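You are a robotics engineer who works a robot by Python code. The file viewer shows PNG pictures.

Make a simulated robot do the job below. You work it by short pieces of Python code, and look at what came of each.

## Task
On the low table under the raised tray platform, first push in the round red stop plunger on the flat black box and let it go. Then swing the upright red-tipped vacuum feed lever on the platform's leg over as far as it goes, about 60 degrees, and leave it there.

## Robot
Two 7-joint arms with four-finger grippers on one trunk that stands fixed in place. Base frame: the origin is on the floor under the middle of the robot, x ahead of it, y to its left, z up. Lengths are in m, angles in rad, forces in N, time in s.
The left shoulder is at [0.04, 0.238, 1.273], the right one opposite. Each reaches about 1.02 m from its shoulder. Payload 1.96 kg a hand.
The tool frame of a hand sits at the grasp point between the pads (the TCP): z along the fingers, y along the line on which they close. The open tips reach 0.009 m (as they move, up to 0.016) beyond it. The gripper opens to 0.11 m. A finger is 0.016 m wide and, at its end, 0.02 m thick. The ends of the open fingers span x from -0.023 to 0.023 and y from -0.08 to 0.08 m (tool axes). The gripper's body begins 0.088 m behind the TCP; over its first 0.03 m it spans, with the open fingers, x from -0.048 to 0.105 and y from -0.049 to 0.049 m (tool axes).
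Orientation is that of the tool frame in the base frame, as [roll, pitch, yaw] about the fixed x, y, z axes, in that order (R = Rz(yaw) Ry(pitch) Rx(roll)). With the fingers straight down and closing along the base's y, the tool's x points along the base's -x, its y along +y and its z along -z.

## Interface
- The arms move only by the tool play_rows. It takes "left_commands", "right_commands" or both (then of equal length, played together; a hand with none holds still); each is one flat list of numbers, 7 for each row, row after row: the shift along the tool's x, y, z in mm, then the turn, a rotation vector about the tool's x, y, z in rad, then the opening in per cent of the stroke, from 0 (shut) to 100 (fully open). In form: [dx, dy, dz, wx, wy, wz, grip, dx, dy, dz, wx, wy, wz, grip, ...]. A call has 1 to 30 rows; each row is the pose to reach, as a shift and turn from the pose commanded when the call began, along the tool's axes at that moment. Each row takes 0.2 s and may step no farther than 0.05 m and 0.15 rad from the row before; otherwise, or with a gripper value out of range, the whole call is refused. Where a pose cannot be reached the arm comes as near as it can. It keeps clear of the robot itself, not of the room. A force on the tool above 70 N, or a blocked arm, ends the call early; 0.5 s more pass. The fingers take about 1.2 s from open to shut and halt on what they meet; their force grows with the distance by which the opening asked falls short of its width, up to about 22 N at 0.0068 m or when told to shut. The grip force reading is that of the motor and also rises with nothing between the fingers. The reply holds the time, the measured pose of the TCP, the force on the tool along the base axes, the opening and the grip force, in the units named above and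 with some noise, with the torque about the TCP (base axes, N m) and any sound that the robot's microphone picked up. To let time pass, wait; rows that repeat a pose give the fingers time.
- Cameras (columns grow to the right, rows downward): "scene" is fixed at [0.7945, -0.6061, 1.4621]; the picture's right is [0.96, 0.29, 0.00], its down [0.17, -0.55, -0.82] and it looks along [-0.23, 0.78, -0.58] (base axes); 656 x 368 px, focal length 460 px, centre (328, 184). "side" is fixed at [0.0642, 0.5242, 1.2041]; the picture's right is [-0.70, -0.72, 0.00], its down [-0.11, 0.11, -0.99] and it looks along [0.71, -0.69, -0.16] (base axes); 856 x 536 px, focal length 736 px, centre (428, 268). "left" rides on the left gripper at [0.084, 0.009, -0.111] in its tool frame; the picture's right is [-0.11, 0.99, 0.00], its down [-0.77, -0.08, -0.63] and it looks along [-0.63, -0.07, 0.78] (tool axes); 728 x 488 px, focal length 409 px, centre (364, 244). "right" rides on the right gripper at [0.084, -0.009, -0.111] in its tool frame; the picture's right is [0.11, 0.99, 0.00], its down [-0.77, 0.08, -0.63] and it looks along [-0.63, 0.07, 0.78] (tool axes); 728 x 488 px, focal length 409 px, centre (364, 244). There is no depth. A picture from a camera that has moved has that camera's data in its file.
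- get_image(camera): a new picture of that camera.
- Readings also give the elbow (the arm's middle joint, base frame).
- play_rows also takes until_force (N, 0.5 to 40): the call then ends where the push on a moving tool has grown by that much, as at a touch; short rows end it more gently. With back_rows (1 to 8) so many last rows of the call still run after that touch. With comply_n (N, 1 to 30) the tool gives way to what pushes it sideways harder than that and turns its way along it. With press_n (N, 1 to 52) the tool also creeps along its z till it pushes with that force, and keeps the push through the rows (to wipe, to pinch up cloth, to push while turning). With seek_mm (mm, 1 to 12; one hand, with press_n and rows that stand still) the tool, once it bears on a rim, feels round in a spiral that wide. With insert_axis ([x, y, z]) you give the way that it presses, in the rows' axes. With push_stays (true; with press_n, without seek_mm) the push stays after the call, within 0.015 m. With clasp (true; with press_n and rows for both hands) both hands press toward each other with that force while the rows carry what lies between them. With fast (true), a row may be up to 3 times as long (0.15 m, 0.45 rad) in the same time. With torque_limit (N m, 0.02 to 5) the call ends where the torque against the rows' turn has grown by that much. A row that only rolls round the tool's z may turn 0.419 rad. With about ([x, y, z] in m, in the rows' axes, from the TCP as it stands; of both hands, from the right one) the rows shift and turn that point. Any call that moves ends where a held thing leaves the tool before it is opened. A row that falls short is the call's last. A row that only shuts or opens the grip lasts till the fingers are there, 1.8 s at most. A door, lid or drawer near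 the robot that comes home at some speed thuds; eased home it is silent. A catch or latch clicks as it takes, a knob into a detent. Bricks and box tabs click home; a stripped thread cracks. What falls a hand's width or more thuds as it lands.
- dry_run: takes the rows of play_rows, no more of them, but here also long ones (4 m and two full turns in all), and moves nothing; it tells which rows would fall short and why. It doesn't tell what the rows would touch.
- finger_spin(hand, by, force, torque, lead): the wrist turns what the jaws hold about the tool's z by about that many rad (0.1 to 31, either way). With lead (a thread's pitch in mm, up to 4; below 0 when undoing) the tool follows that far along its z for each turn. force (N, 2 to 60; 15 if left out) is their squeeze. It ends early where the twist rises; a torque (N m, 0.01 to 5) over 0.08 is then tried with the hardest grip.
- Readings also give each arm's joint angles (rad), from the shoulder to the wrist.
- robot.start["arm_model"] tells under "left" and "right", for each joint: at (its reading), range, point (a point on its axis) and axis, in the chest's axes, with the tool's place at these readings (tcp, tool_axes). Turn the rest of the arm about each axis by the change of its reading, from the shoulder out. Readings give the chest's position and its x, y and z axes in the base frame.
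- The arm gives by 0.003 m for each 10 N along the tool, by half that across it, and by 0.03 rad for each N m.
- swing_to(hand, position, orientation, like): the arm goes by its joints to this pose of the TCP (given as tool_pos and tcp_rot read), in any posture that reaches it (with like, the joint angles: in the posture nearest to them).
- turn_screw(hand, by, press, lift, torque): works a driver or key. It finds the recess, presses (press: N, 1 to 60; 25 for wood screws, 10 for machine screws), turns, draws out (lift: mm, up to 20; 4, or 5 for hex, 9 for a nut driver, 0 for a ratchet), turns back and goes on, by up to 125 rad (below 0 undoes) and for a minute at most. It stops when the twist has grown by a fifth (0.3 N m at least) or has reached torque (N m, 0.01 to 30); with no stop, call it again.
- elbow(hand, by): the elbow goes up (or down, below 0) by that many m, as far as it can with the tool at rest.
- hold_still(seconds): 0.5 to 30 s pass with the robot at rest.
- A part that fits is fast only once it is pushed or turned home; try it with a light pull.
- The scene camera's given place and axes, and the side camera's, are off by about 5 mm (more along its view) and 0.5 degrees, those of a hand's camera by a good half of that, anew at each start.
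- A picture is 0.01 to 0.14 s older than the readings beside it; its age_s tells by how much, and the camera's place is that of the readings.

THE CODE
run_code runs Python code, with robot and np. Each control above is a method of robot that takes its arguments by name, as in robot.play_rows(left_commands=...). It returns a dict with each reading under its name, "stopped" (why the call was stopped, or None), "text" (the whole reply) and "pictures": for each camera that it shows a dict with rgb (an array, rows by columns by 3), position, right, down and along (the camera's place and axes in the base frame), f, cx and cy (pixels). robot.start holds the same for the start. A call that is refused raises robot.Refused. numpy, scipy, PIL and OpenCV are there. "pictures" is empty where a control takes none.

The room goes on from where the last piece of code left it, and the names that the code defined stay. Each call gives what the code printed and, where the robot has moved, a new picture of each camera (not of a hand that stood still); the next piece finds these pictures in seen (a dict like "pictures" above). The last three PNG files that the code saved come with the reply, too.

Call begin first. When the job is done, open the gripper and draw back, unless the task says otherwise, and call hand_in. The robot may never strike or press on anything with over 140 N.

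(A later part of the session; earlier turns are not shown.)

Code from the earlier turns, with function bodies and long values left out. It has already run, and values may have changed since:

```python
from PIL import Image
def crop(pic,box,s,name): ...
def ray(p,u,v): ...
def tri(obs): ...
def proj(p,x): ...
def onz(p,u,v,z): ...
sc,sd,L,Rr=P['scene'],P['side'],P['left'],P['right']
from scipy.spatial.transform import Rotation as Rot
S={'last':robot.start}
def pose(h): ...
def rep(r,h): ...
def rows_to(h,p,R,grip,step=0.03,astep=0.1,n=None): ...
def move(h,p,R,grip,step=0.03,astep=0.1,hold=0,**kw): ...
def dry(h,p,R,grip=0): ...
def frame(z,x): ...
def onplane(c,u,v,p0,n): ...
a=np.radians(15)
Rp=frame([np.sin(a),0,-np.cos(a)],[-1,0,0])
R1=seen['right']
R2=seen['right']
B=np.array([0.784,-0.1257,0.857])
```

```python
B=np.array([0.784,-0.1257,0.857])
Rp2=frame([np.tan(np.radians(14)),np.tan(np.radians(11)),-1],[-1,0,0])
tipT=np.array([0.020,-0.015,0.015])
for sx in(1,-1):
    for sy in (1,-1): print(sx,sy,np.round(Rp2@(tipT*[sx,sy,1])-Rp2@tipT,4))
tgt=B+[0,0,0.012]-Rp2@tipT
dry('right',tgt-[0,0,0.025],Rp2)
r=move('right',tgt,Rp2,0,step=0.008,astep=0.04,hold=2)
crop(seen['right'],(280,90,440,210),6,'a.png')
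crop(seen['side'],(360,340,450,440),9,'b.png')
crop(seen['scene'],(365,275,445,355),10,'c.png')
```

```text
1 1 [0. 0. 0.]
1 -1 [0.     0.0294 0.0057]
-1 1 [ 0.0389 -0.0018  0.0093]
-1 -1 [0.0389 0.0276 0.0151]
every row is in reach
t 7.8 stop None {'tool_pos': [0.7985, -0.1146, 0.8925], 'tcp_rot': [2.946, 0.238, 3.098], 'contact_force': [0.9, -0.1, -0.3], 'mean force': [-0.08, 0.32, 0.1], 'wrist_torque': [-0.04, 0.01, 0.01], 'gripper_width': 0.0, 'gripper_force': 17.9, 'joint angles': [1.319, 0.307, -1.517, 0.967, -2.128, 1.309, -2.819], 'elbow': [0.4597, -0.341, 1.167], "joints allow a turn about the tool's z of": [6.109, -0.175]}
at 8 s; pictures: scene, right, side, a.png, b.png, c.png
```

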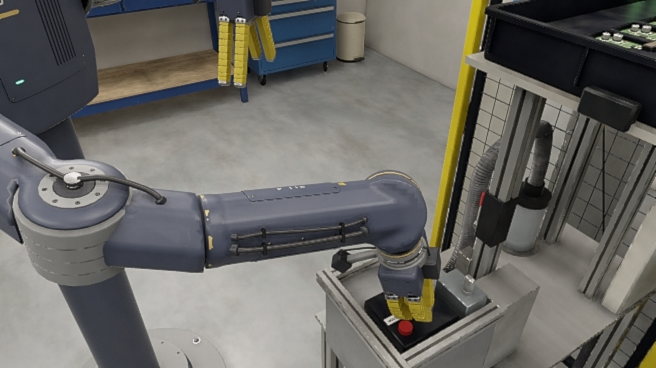

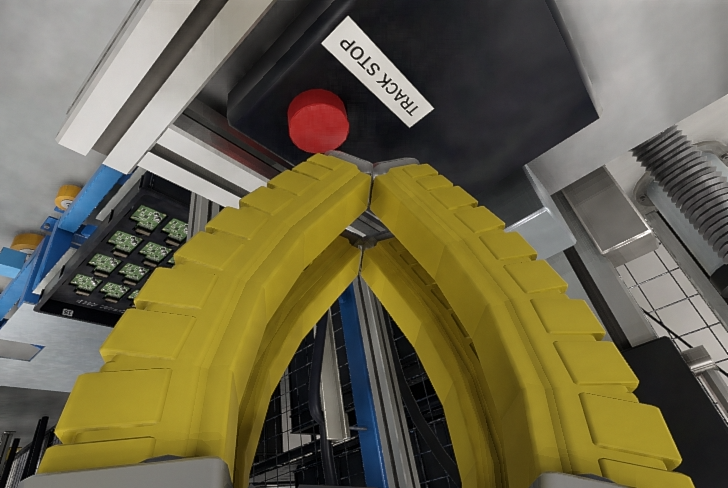

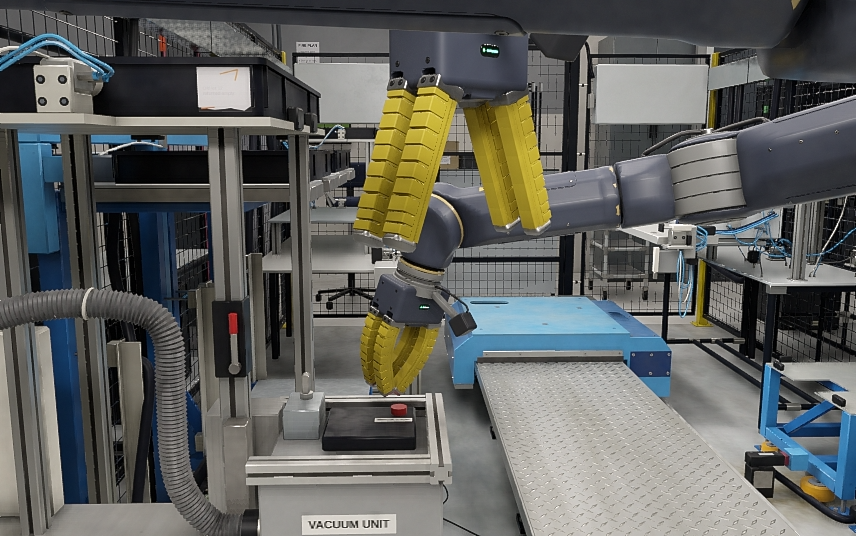

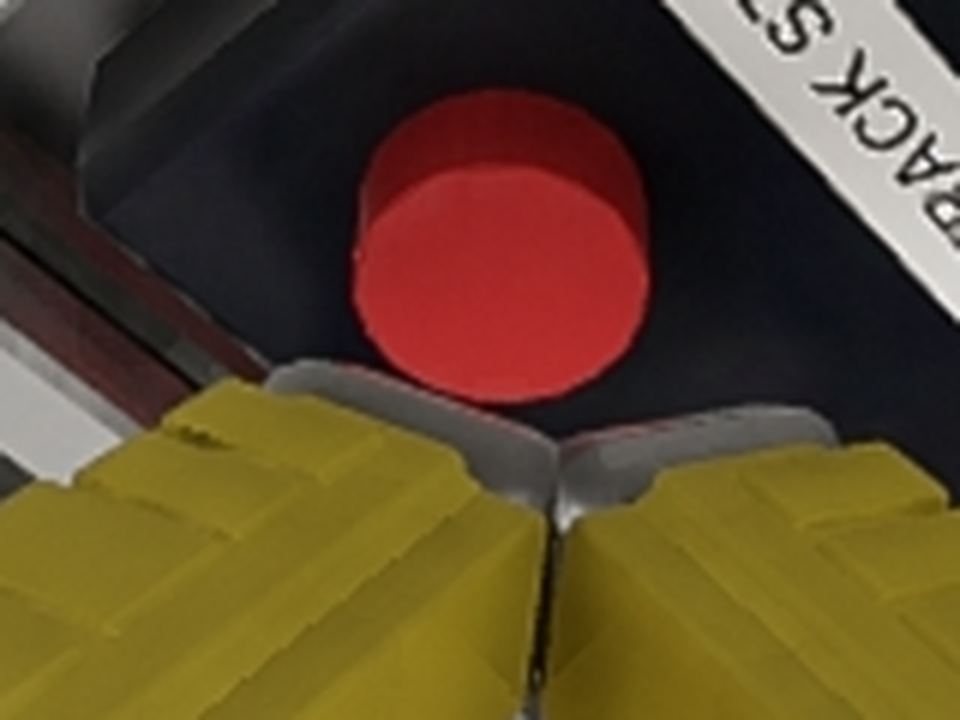

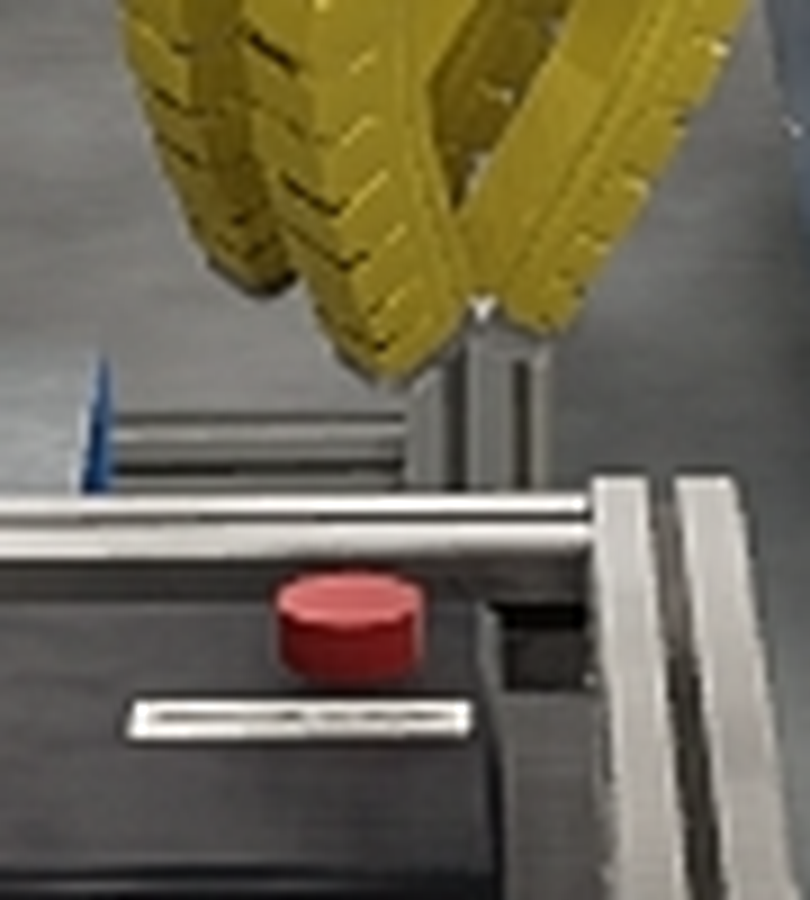

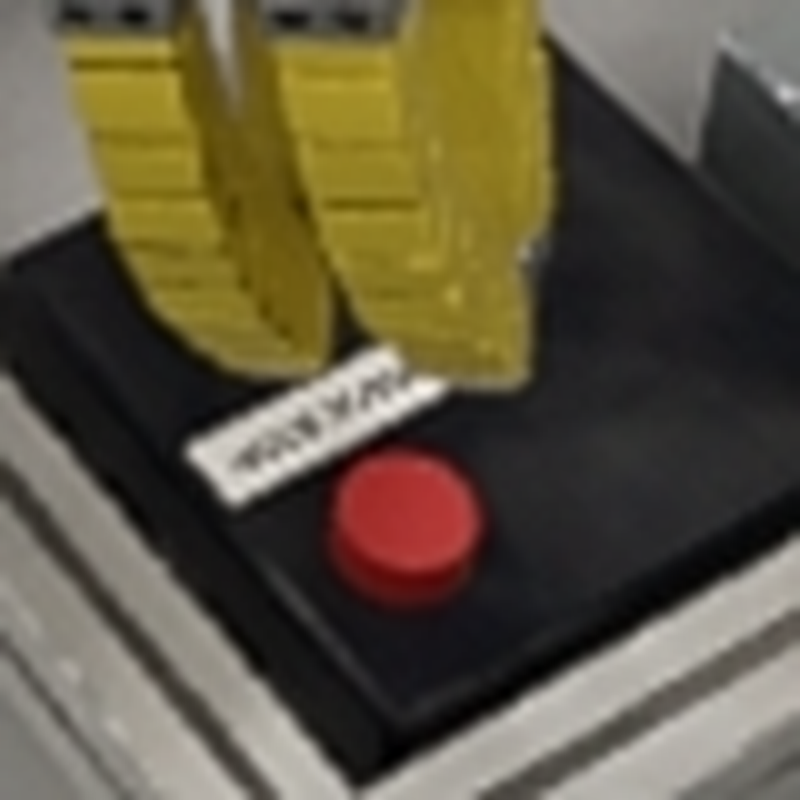

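```python
def img(c): return robot.get_image(camera=c)['pictures'][c]
R3=seen['right']
crop(R3,(260,70,420,190),6,'a.png')
crop(seen['side'],(355,350,445,440),9,'b.png')
crop(seen['scene'],(365,275,445,355),10,'c.png')
print(tri([(R1,361.5,108),(R2,363.5,137),(R3,318.5,127)]))
print(proj(R3,B))
p,R=pose('right');t=p+R@tipT;print(t,proj(R3,t),proj(seen['side'],t),proj(seen['side'],B),proj(seen['scene'],t),proj(seen['scene'],B))
```

```text
(array([ 0.7906, -0.125 ,  0.8473]), [0.0004, 0.0007, 0.001])
[320.1 131.7]
[ 0.78272036 -0.12572168  0.87065254] [324.3 154.6] [401.8 398.1] [401.2 407.5] [409. 322.] [408.9 327.7]
at 8 s; pictures: a.png, b.png, c.png
```

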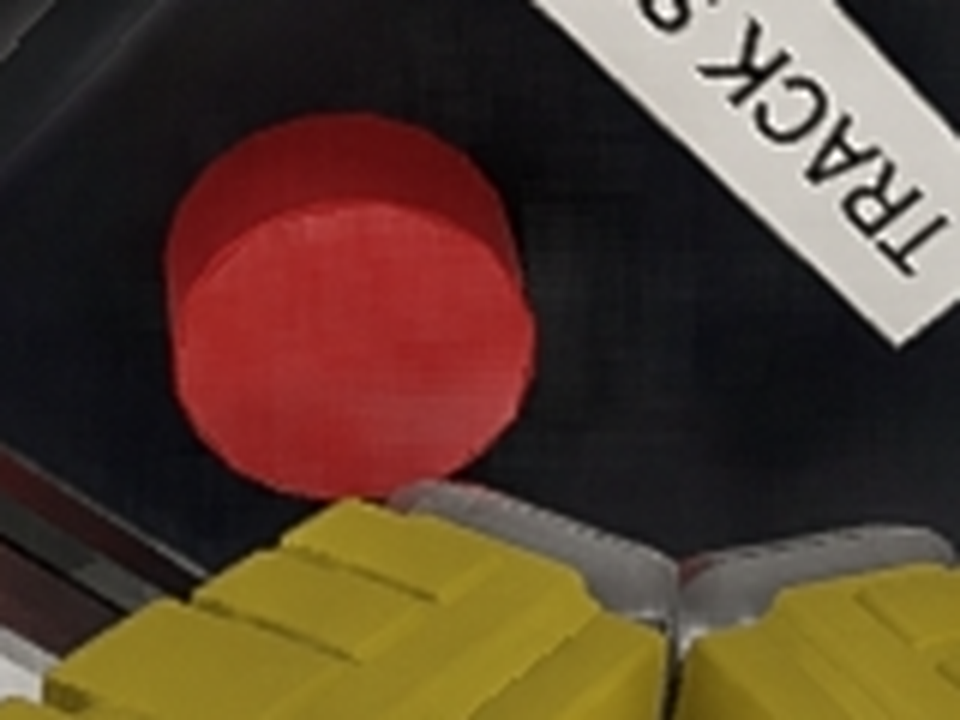

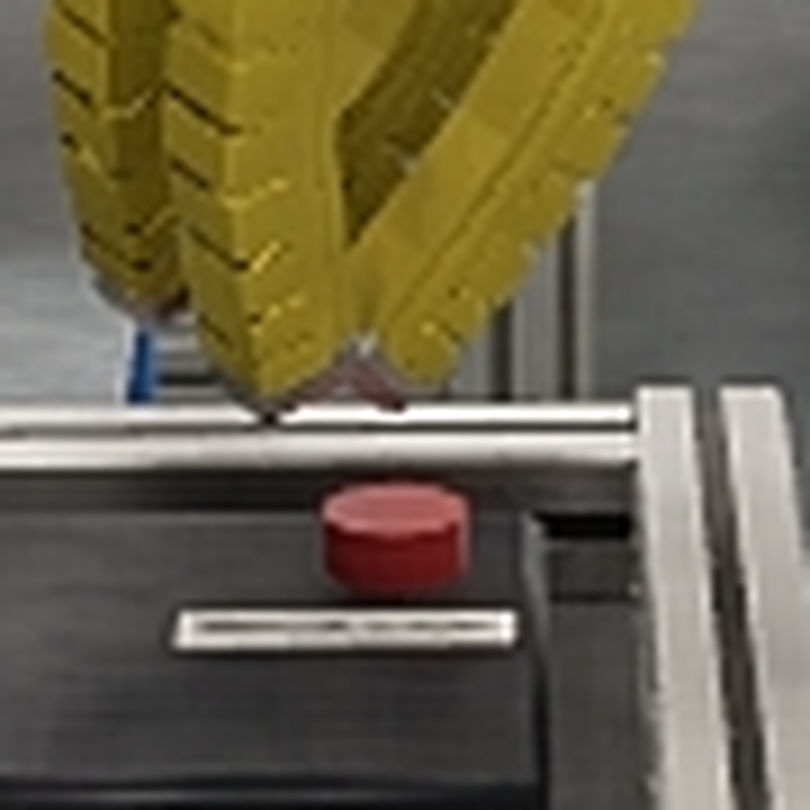

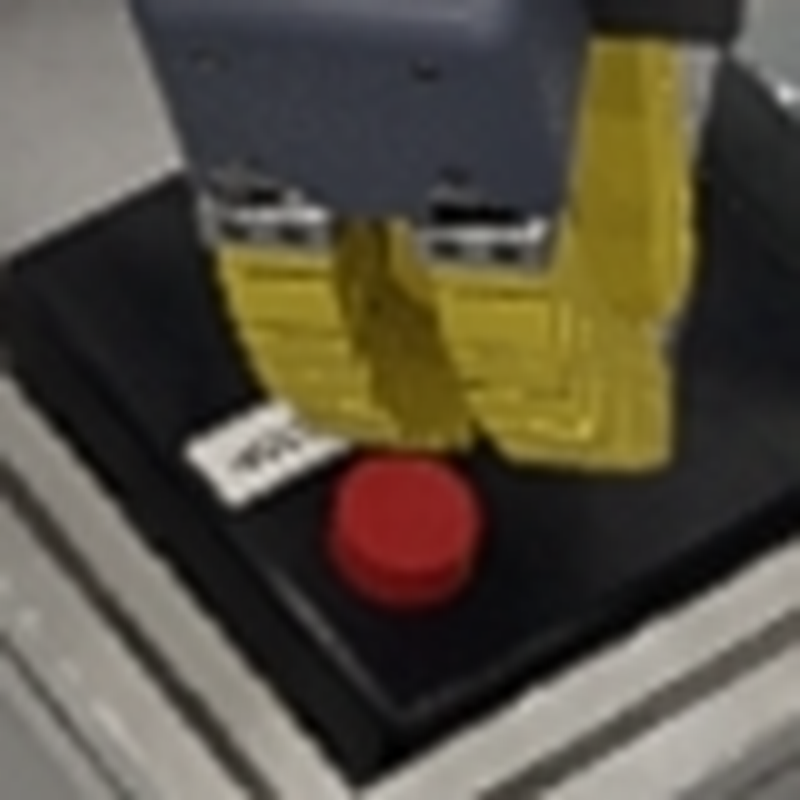

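```python
p,R=pose('right')
r=move('right',p+[0.0015,-0.001,-0.022],R,0,step=0.0012,until_force=2.0);print(r['text'])
crop(img('right'),(260,70,420,190),6,'a.png')
crop(img('side'),(355,350,445,440),9,'b.png')
```

```text
t 11.9 stop stopped in row 18 (right hand): the force on the tool changed by as much as was asked; the commanded pose now lies on the row's line, as far along as the tool got {'tool_pos': [0.7999, -0.1156, 0.8732], 'tcp_rot': [2.946, 0.238, 3.098], 'contact_force': [-0.1, 0.2, 0.7], 'wrist_torque': [-0.01, 0.01, -0.01], 'gripper_width': 0.0, 'gripper_force': 18.5, 'joint angles': [1.283, 0.29, -1.484, 0.923, -2.152, 1.299, -2.845], 'elbow': [0.4547, -0.3316, 1.1541], "joints allow a turn about the tool's z of": [6.109, -0.175]}
time: 11.9
left_tool_pos: [0.4244, 0.1383, 1.1495]
left_tcp_rot: [-3.14, -0.003, -3.138]
left_contact_force: [-0.7, 0.0, -1.0]
left_wrist_torque: [0.01, -0.01, 0.0]
left_gripper_width: 0.1099
left_gripper_force: 0.1
left_joint angles: [1.635, 0.637, -1.323, 2.243, -2.119, 2.194, -2.278]
left_elbow: [0.4127, 0.4776, 1.3073]
right_tool_pos: [0.7999, -0.1156, 0.8732]
right_tcp_rot: [2.946, 0.238, 3.098]
right_contact_force: [-0.1, 0.2, 0.7]
right_wrist_torque: [-0.01, 0.01, -0.01]
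right_gripper_width: 0.0
right_gripper_force: 18.5
right_joint angles: [1.283, 0.29, -1.484, 0.923, -2.152, 1.299, -2.845]
right_elbow: [0.4547, -0.3316, 1.1541]
right joints allow a turn about the tool's z of: [6.109, -0.175]
chest position: [-0.0004, -0.0001, 1.2741]
chest axes: [[1.0, 0.0, 0.0], [0.0, 1.0, 0.0], [0.0, 0.0, 1.0]]
stopped in row 18 (right hand): the force on the tool changed by as much as was asked; the commanded pose now lies on the row's line, as far along as the tool got
at 12 s; pictures: scene, right, side, a.png, b.png
```

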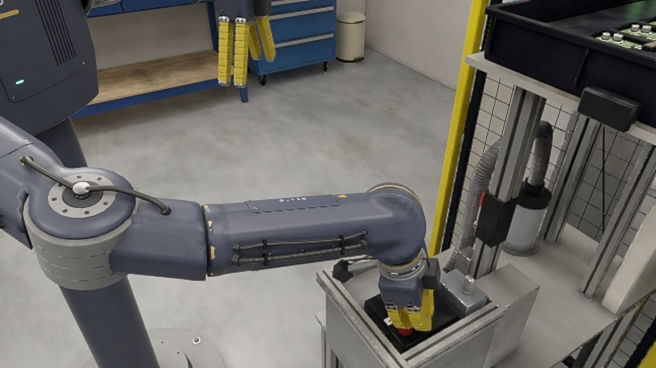

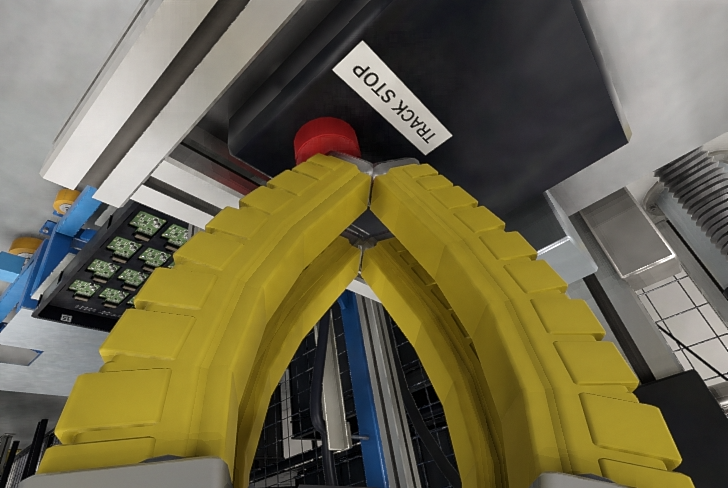

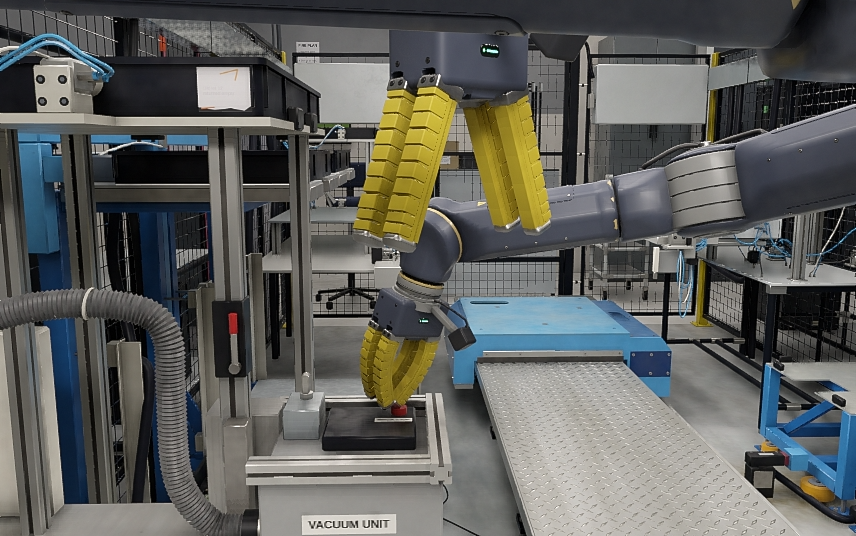

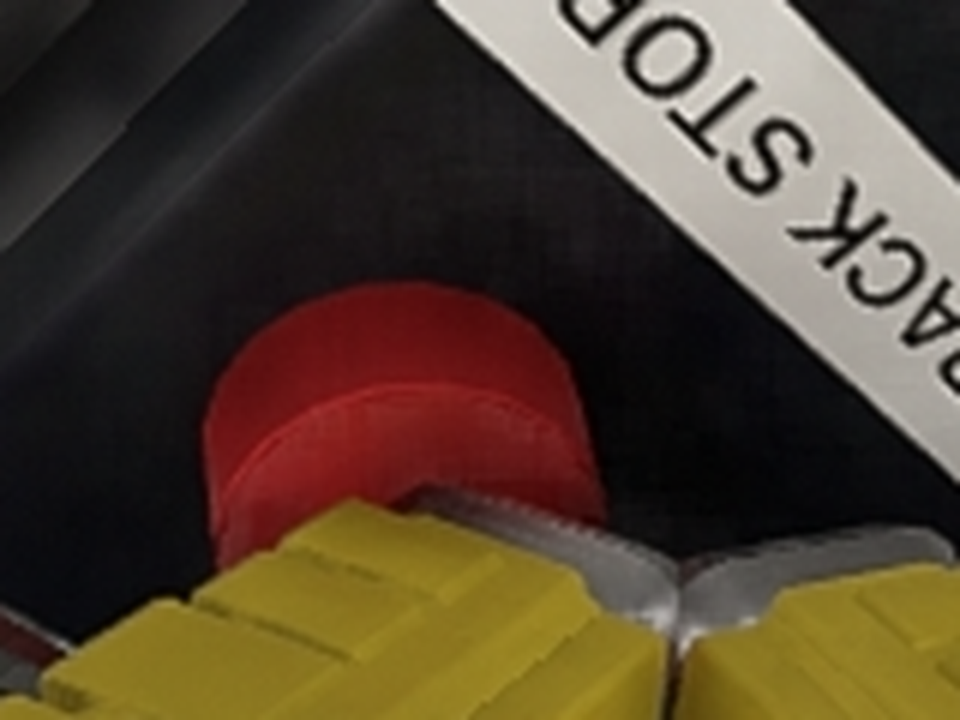

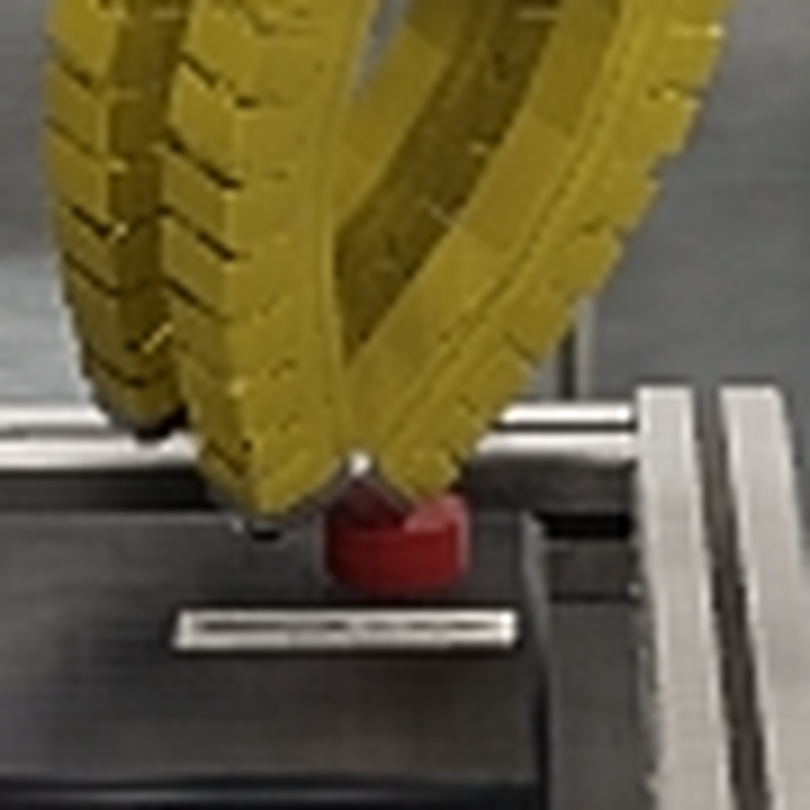

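```python
def step(h,d,grip,hold=2,n=1,**kw):
    p,R=pose(h);dl=R.T@np.array(d)*1000
    c=[]
    for i in range(1,n+1): c+=[float(x) for x in dl*i/n]+[0,0,0,grip]
    c+=c[-7:]*hold
    r=robot.play_rows(**{h+'_commands':c},**kw);S['last']={**S['last'],**r}
    F=r.get(h+'_mean force',r[h+'_contact_force'])
    print(r['time'],r[h+'_tool_pos'],F,r[h+'_gripper_width'],r['stopped'],[l for l in r['text'].split('\n') if not l.startswith(('left_','right_','chest','time','right joints','left joints'))])
    return r,np.array(F)
for i in range(9):
    r,F=step('right',[0,0,-0.0015],0)
    if np.linalg.norm(F)>12 or r['stopped']: break
crop(img('right'),(260,70,420,190),6,'a.png')
crop(img('side'),(355,350,445,440),9,'b.png')
```

```text
12.6 [0.8009, -0.1143, 0.871] [1.65, -0.72, 2.38] 0.0 None []
13.3 [0.8011, -0.1157, 0.8707] [0.94, 0.15, 2.28] 0.0 None []
14.0 [0.8014, -0.1148, 0.8698] [-1.83, -1.24, 3.34] 0.0 None ['heard: click']
14.7 [0.8016, -0.1154, 0.8681] [-1.99, -1.26, 4.19] 0.0 None []
15.4 [0.8011, -0.1146, 0.867] [0.48, -0.4, 5.14] 0.0 None []
16.1 [0.8011, -0.1146, 0.8667] [0.73, -0.14, 6.38] 0.0 None []
16.9 [0.802, -0.1139, 0.8666] [-0.07, -0.76, 8.28] 0.0 None []
17.6 [0.802, -0.1138, 0.8661] [0.26, -1.29, 9.77] 0.0 None []
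18.3 [0.801, -0.1136, 0.8654] [-0.53, -1.53, 11.06] 0.0 None []
at 18 s; pictures: scene, right, side, a.png, b.png
```

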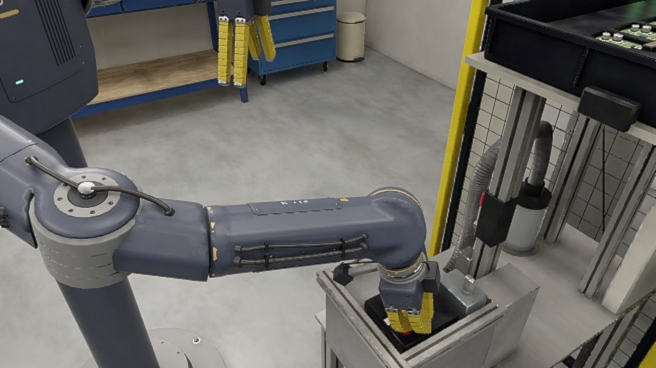

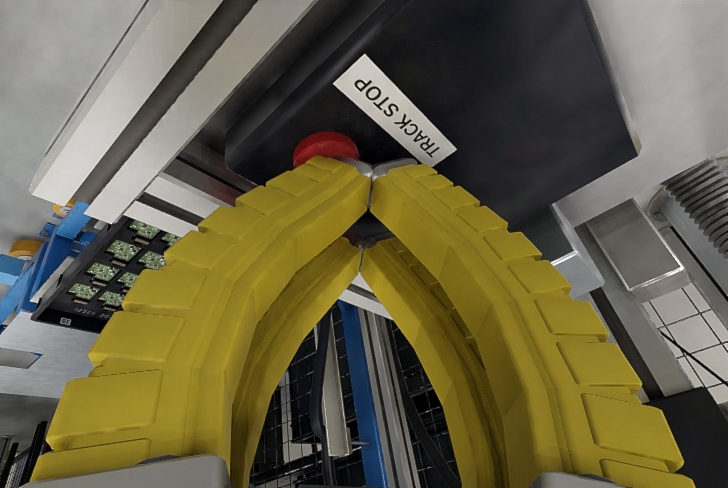

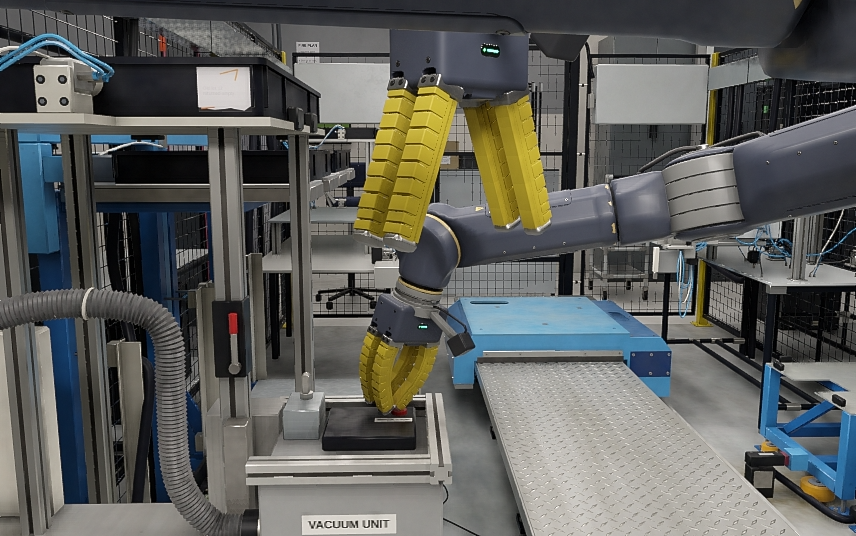

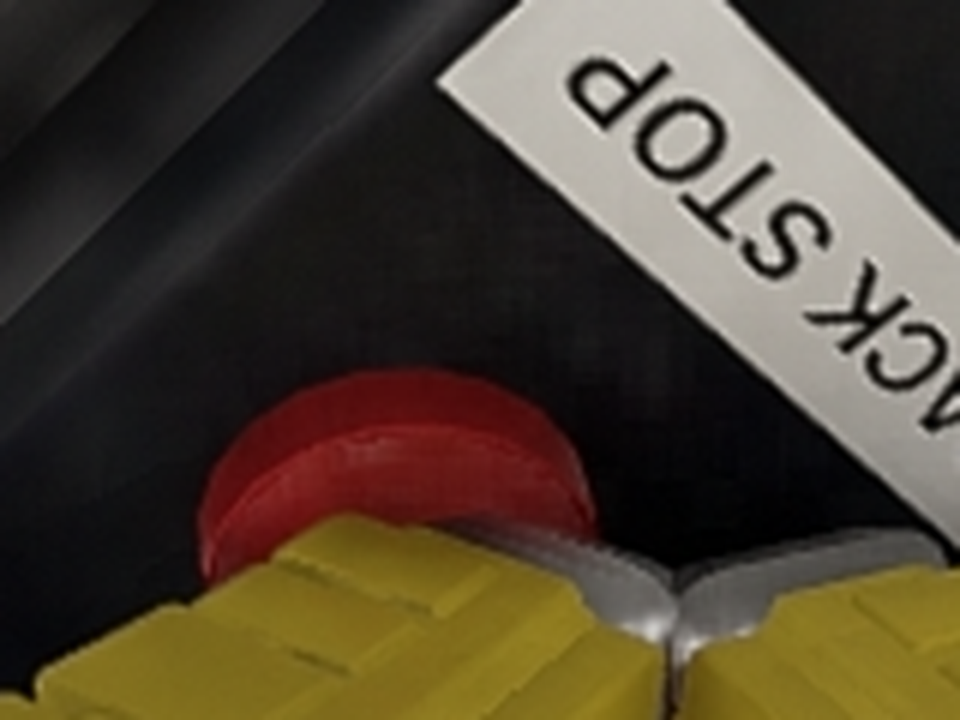

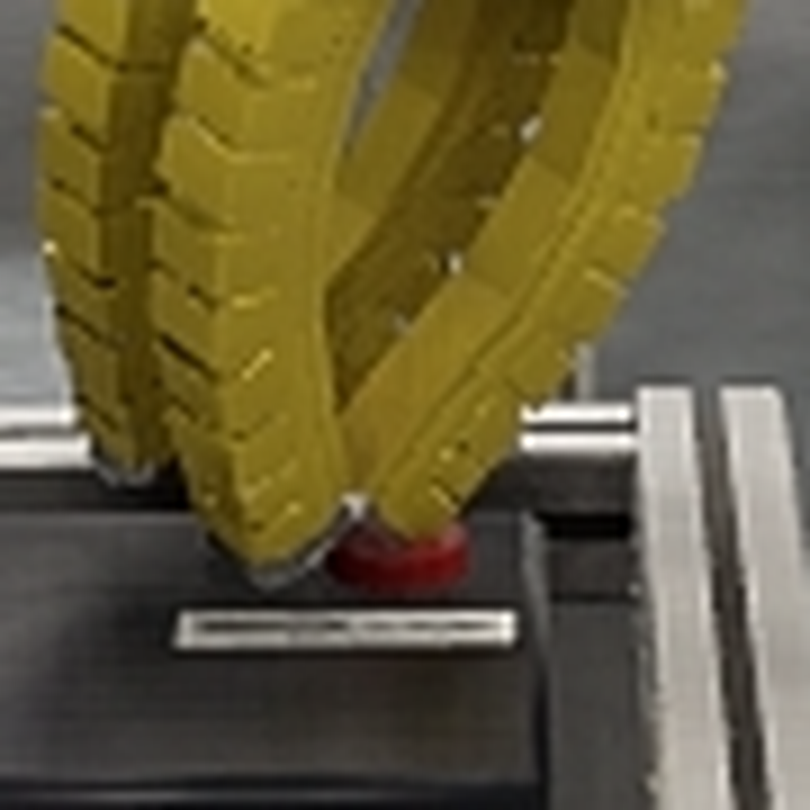

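```python
r,F=step('right',[0,0,0.04],0,n=8,hold=0)
crop(img('side'),(355,350,445,440),9,'b.png')
r=move('right',[0.74,-0.14,1.0],Rp,0,step=0.02)
r=move('right',[0.45,-0.25,1.12],frame([0,0,-1],[-1,0,0]),0,step=0.03)
```

```text
20.4 [0.8014, -0.115, 0.8997] [-0.8, -0.4, -1.0] 0.0 None []
t 22.3 stop None {'tool_pos': [0.7397, -0.1394, 0.9975], 'tcp_rot': [-3.14, 0.267, -3.139], 'contact_force': [-0.2, 0.0, -0.4], 'wrist_torque': [-0.04, 0.0, -0.01], 'gripper_width': 0.0, 'gripper_force': 19.1, 'joint angles': [1.52, 0.443, -1.634, 1.391, -2.293, 1.585, -2.627], 'elbow': [0.4551, -0.3962, 1.2495], "joints allow a turn about the tool's z of": [5.934, -0.524]}
t 25.1 stop None {'tool_pos': [0.4519, -0.2503, 1.1237], 'tcp_rot': [3.138, 0.004, -3.141], 'contact_force': [0.3, -0.1, -0.3], 'wrist_torque': [-0.03, 0.0, 0.02], 'gripper_width': 0.0, 'gripper_force': 18.2, 'joint angles': [1.758, 0.929, -1.569, 2.222, -2.044, 1.979, -2.496], 'elbow': [0.3266, -0.5733, 1.3288], "joints allow a turn about the tool's z of": [5.934, -0.524]}
at 25 s; pictures: scene, right, side, b.png
```

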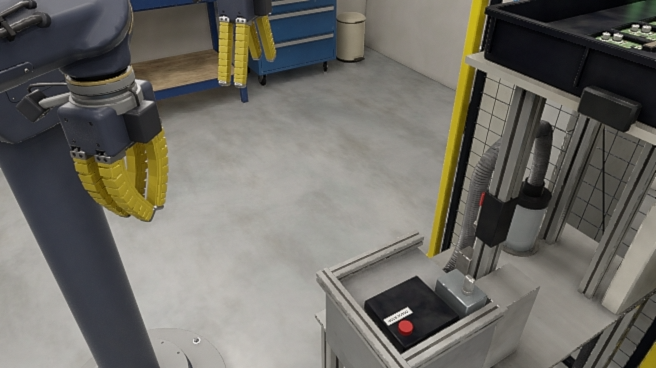

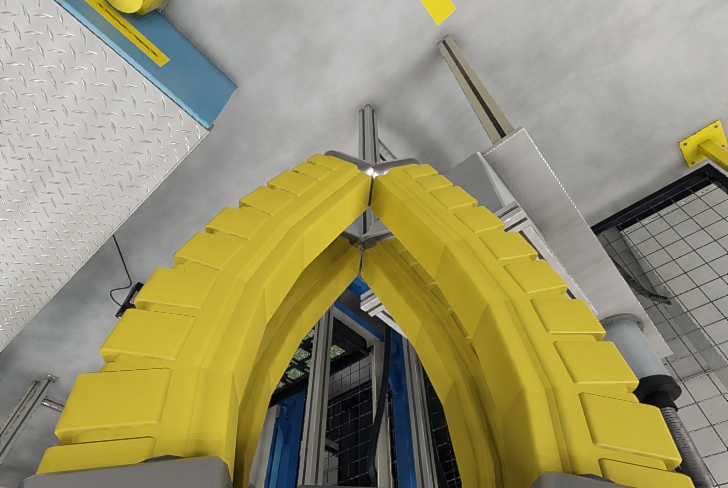

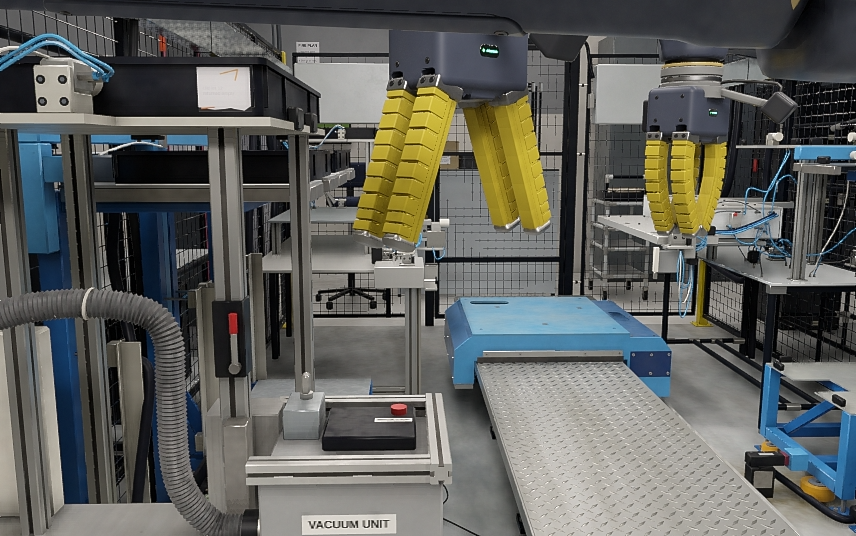

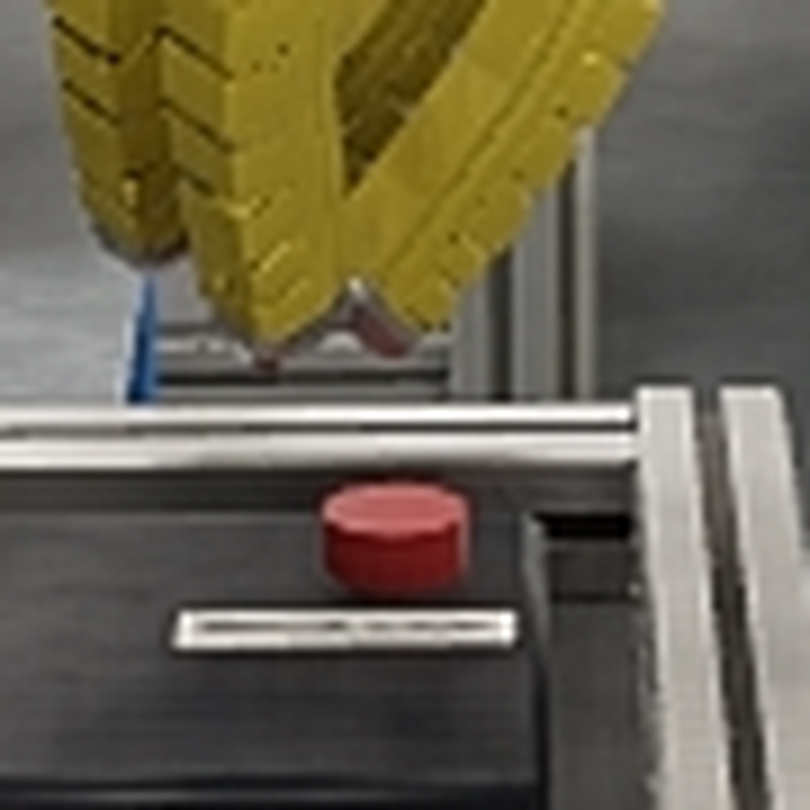

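```python
H=np.array([0.867,0.073,0.932]);n=np.array([-0.70,0.714,0]);n/=np.linalg.norm(n);u=np.array([n[1],-n[0],0]);Z=np.array([0,0,1.])
def Rl(tilt,roll,yaw=0):
    # roll 0: camera below; 180: camera above
    t=np.radians(tilt);y=np.radians(yaw)
    zz=(-n*np.cos(y)+u*np.sin(y))*np.cos(t)-Z*np.sin(t)
    return frame(zz,-Z)@Rot.from_euler('z',roll,degrees=True).as_matrix()
look=H+0.15*n+0.09*Z-0.02*u
def dry2(h,p,R,rolls):
    p0,R0=pose(h)
    r=robot.dry_run(**{h+'_commands':rows_to(h,p,R,100,n=25)});print(r['text'])
for roll in (0,60,-60,90,-90,150,-150):
    print(roll,end=' ');dry2('left',look,Rl(20,roll),0)
print([ (k,v) for k,v in S['last'].items() if k.startswith('left')])
```

```text
0 every row is in reach
60 every row is in reach
-60 every row is in reach
90 left hand would fall short: row 15, 16, 17, 18, 19, 20, 21, 22, 23, 24, 25 (row 15: joint 5 at its end (1 is at the shoulder); short by 0.003 m and 0.035 rad; another posture of the arm reaches the last pose)
-90 every row is in reach
150 every row is in reach
-150 every row is in reach
[('left_tool_pos', [0.4245, 0.1386, 1.1494]), ('left_tcp_rot', [-3.14, -0.003, -3.138]), ('left_contact_force', [-0.4, 0.1, -0.3]), ('left_wrist_torque', [-0.01, 0.02, -0.02]), ('left_gripper_width', 0.1099), ('left_gripper_force', 0.0), ('left_joint angles', [1.635, 0.637, -1.323, 2.243, -2.119, 2.192, -2.278]), ('left_elbow', [0.4149, 0.4752, 1.3057]), ('left_mean force', [0.31, -0.14, 0.0])]
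at 25 s; pictures: scene, side
```

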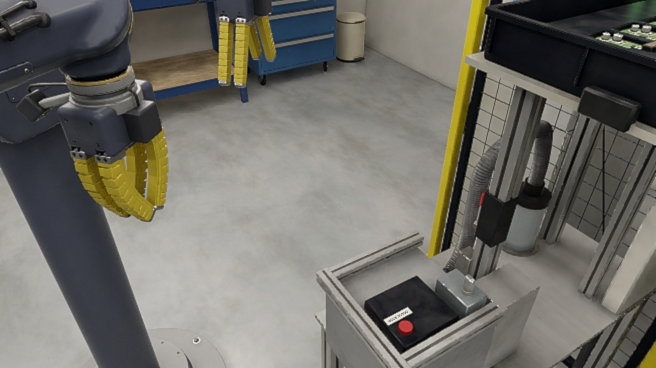

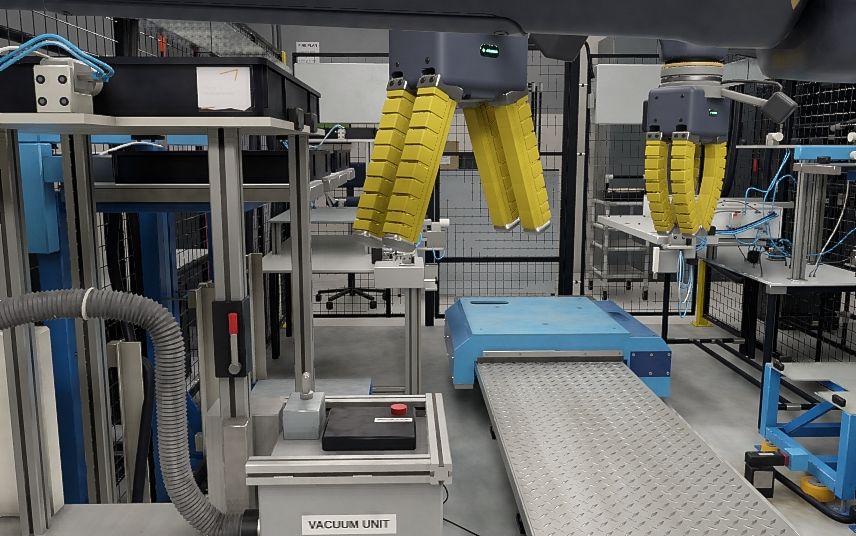

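```python
def path_rows(h,poses,grip):
    p0,R0=pose(h);out=[]
    for p,R in poses:
        out+=list(R0.T@(np.array(p)-p0)*1000)+list(Rot.from_matrix(R0.T@R).as_rotvec())+[grip]
    return [float(x) for x in out]
def arc(th,r=0.058,off=0.0): # th>0 toward +u
    t=np.radians(th);return H+r*(np.sin(t)*u+np.cos(t)*Z)+off*n
mid=np.array([0.62,0.2,1.08])
for base in (0,-180,180):
  for sgn in (1,-1):
    ps=[(mid,Rl(30,base/3)),(mid,Rl(30,2*base/3)),(look,Rl(15,base)),(arc(0),Rl(10,base))]
    for th in (20,40,60):
        ps.append((arc(sgn*th),Rot.from_rotvec(n*np.radians(sgn*th)).as_matrix()@Rl(10,base)))
    print(base,sgn,np.round(Rot.from_rotvec(n*np.radians(sgn*60)).apply(Z)@u,2),robot.dry_run(left_commands=path_rows('left',ps,100))['text'])
```

```text
0 1 0.87 every row is in reach
0 -1 -0.87 left hand would fall short: row 6, 7 (row 6: joint 5, 7 at its end (1 is at the shoulder); short by 0.004 m and 0.052 rad; another posture of the arm reaches the last pose)
-180 1 0.87 left hand would fall short: row 7 (row 7: the arm is stretched; short by 0.02 m and 5.794 rad; another posture of the arm reaches the last pose)
-180 -1 -0.87 every row is in reach
180 1 0.87 left hand would fall short: row 2, 3, 7 (row 2: joint 5, 7 at its end (1 is at the shoulder); short by 0.001 m and 1.047 rad; another posture of the arm reaches the last pose)
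180 -1 -0.87 left hand would fall short: row 2, 3 (row 2: joint 5, 7 at its end (1 is at the shoulder); short by 0.001 m and 1.047 rad; another posture of the arm reaches the last pose)
at 25 s; pictures: scene, side
```

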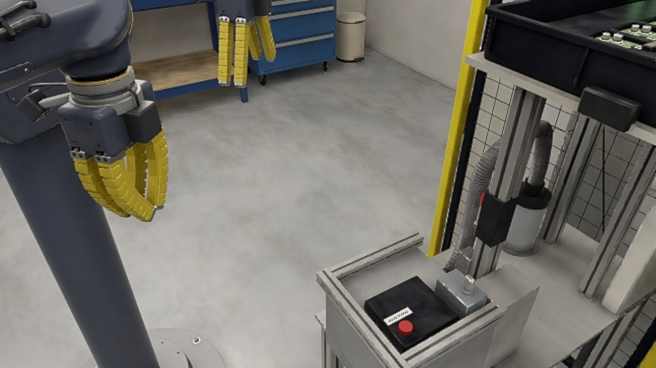

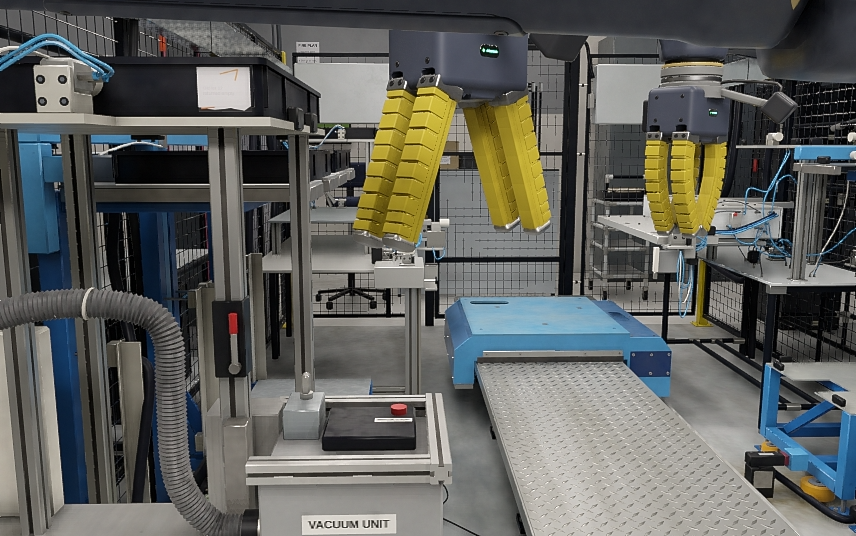

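```python
r=move('left',mid,Rl(35,-50),100,step=0.025,astep=0.09)
r=move('left',mid+[0.03,0,0],Rl(25,-180),100,step=0.025,astep=0.12)
look=H+0.17*n+0.08*Z-0.02*u
r=move('left',look,Rl(10,-180),100,step=0.02,astep=0.08)
```

```text
t 27.9 stop None {'tool_pos': [0.6198, 0.2003, 1.0808], 'tcp_rot': [-2.311, 0.559, -2.817], 'contact_force': [-0.3, 0.2, -0.5], 'wrist_torque': [-0.01, 0.0, 0.01], 'gripper_width': 0.1099, 'gripper_force': 0.0, 'joint angles': [0.956, 0.977, -0.932, 2.077, -2.262, 1.019, -2.335], 'elbow': [0.2709, 0.5869, 1.1359], "joints allow a turn about the tool's z of": [2.094, -6.109]}
t 32.1 stop None {'tool_pos': [0.6502, 0.1982, 1.079], 'tcp_rot': [3.125, -1.131, -0.784], 'contact_force': [0.1, 0.1, -0.3], 'wrist_torque': [-0.03, 0.0, -0.01], 'gripper_width': 0.1099, 'gripper_force': 0.0, 'joint angles': [0.585, 0.679, -0.363, 1.995, -2.361, 1.236, -0.461], 'elbow': [0.2591, 0.51, 0.997], "joints allow a turn about the tool's z of": [4.189, -4.014]}
t 33.7 stop None {'tool_pos': [0.7347, 0.1808, 1.0121], 'tcp_rot': [-3.105, -1.394, -0.827], 'contact_force': [0.2, 0.0, -0.4], 'wrist_torque': [0.03, -0.03, 0.01], 'gripper_width': 0.1099, 'gripper_force': 0.0, 'joint angles': [0.508, 0.461, -0.297, 1.639, -2.061, 0.867, -0.883], 'elbow': [0.2641, 0.4282, 0.939], "joints allow a turn about the tool's z of": [2.443, -4.538]}
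at 34 s; pictures: scene, left, side
```

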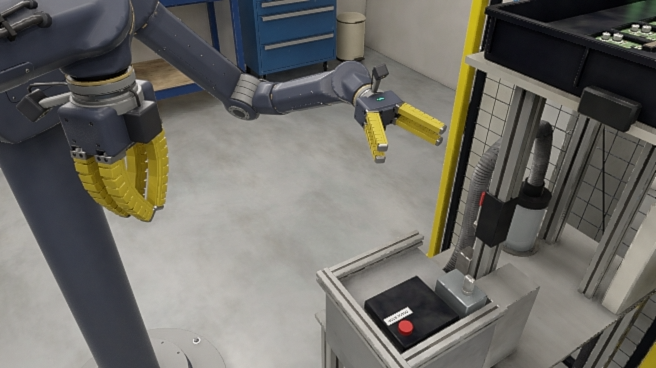

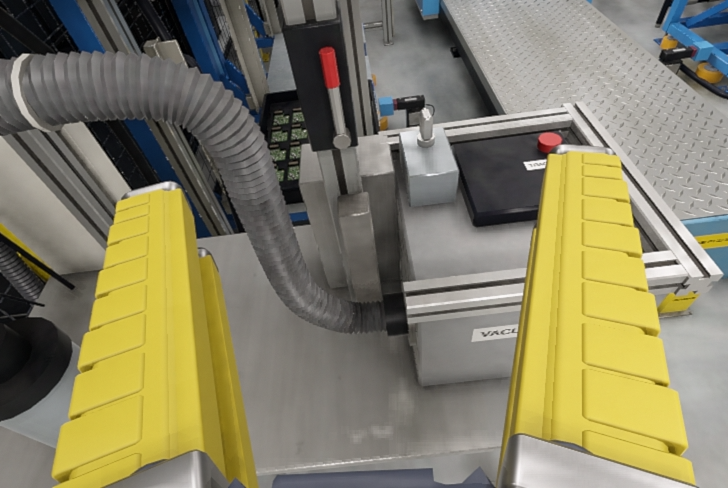

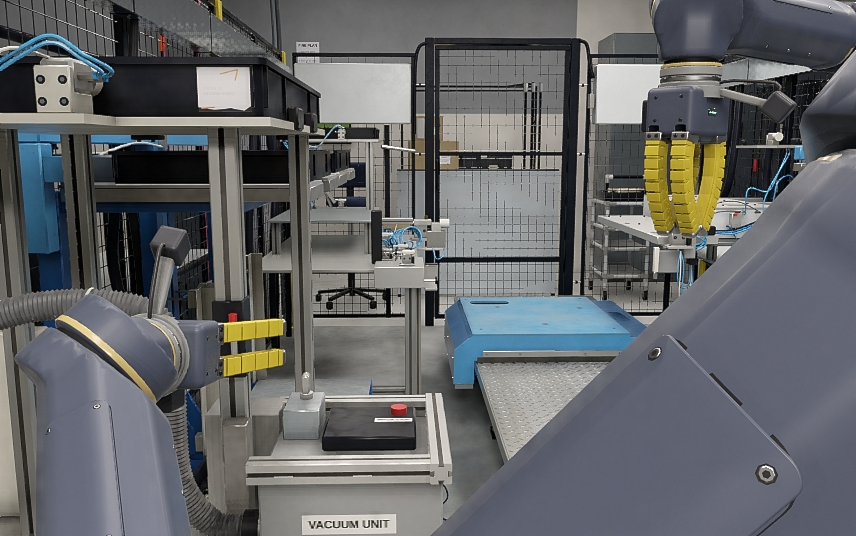

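```python
L1=img('left');crop(L1,(260,10,400,190),6,'a.png')
r=move('left',H+0.10*n+0.055*Z-0.09*u,Rl(10,-180,12),100,step=0.02,astep=0.08,hold=2)
L2=img('left')
Image.fromarray(L2['rgb']).save('b.png')
```

```text
t 35.4 stop None {'tool_pos': [0.7315, 0.0813, 0.9886], 'tcp_rot': [3.128, -1.4, -0.571], 'contact_force': [-1.3, 0.3, -0.7], 'mean force': [-0.2, -0.11, -0.89], 'wrist_torque': [0.02, 0.02, 0.03], 'gripper_width': 0.1099, 'gripper_force': 0.1, 'joint angles': [0.424, 0.19, -0.305, 1.738, -2.704, 0.822, -0.492], 'elbow': [0.2484, 0.3115, 0.8896], "joints allow a turn about the tool's z of": [3.142, -1.222]}
at 35 s; pictures: scene, left, side, a.png, b.png
```

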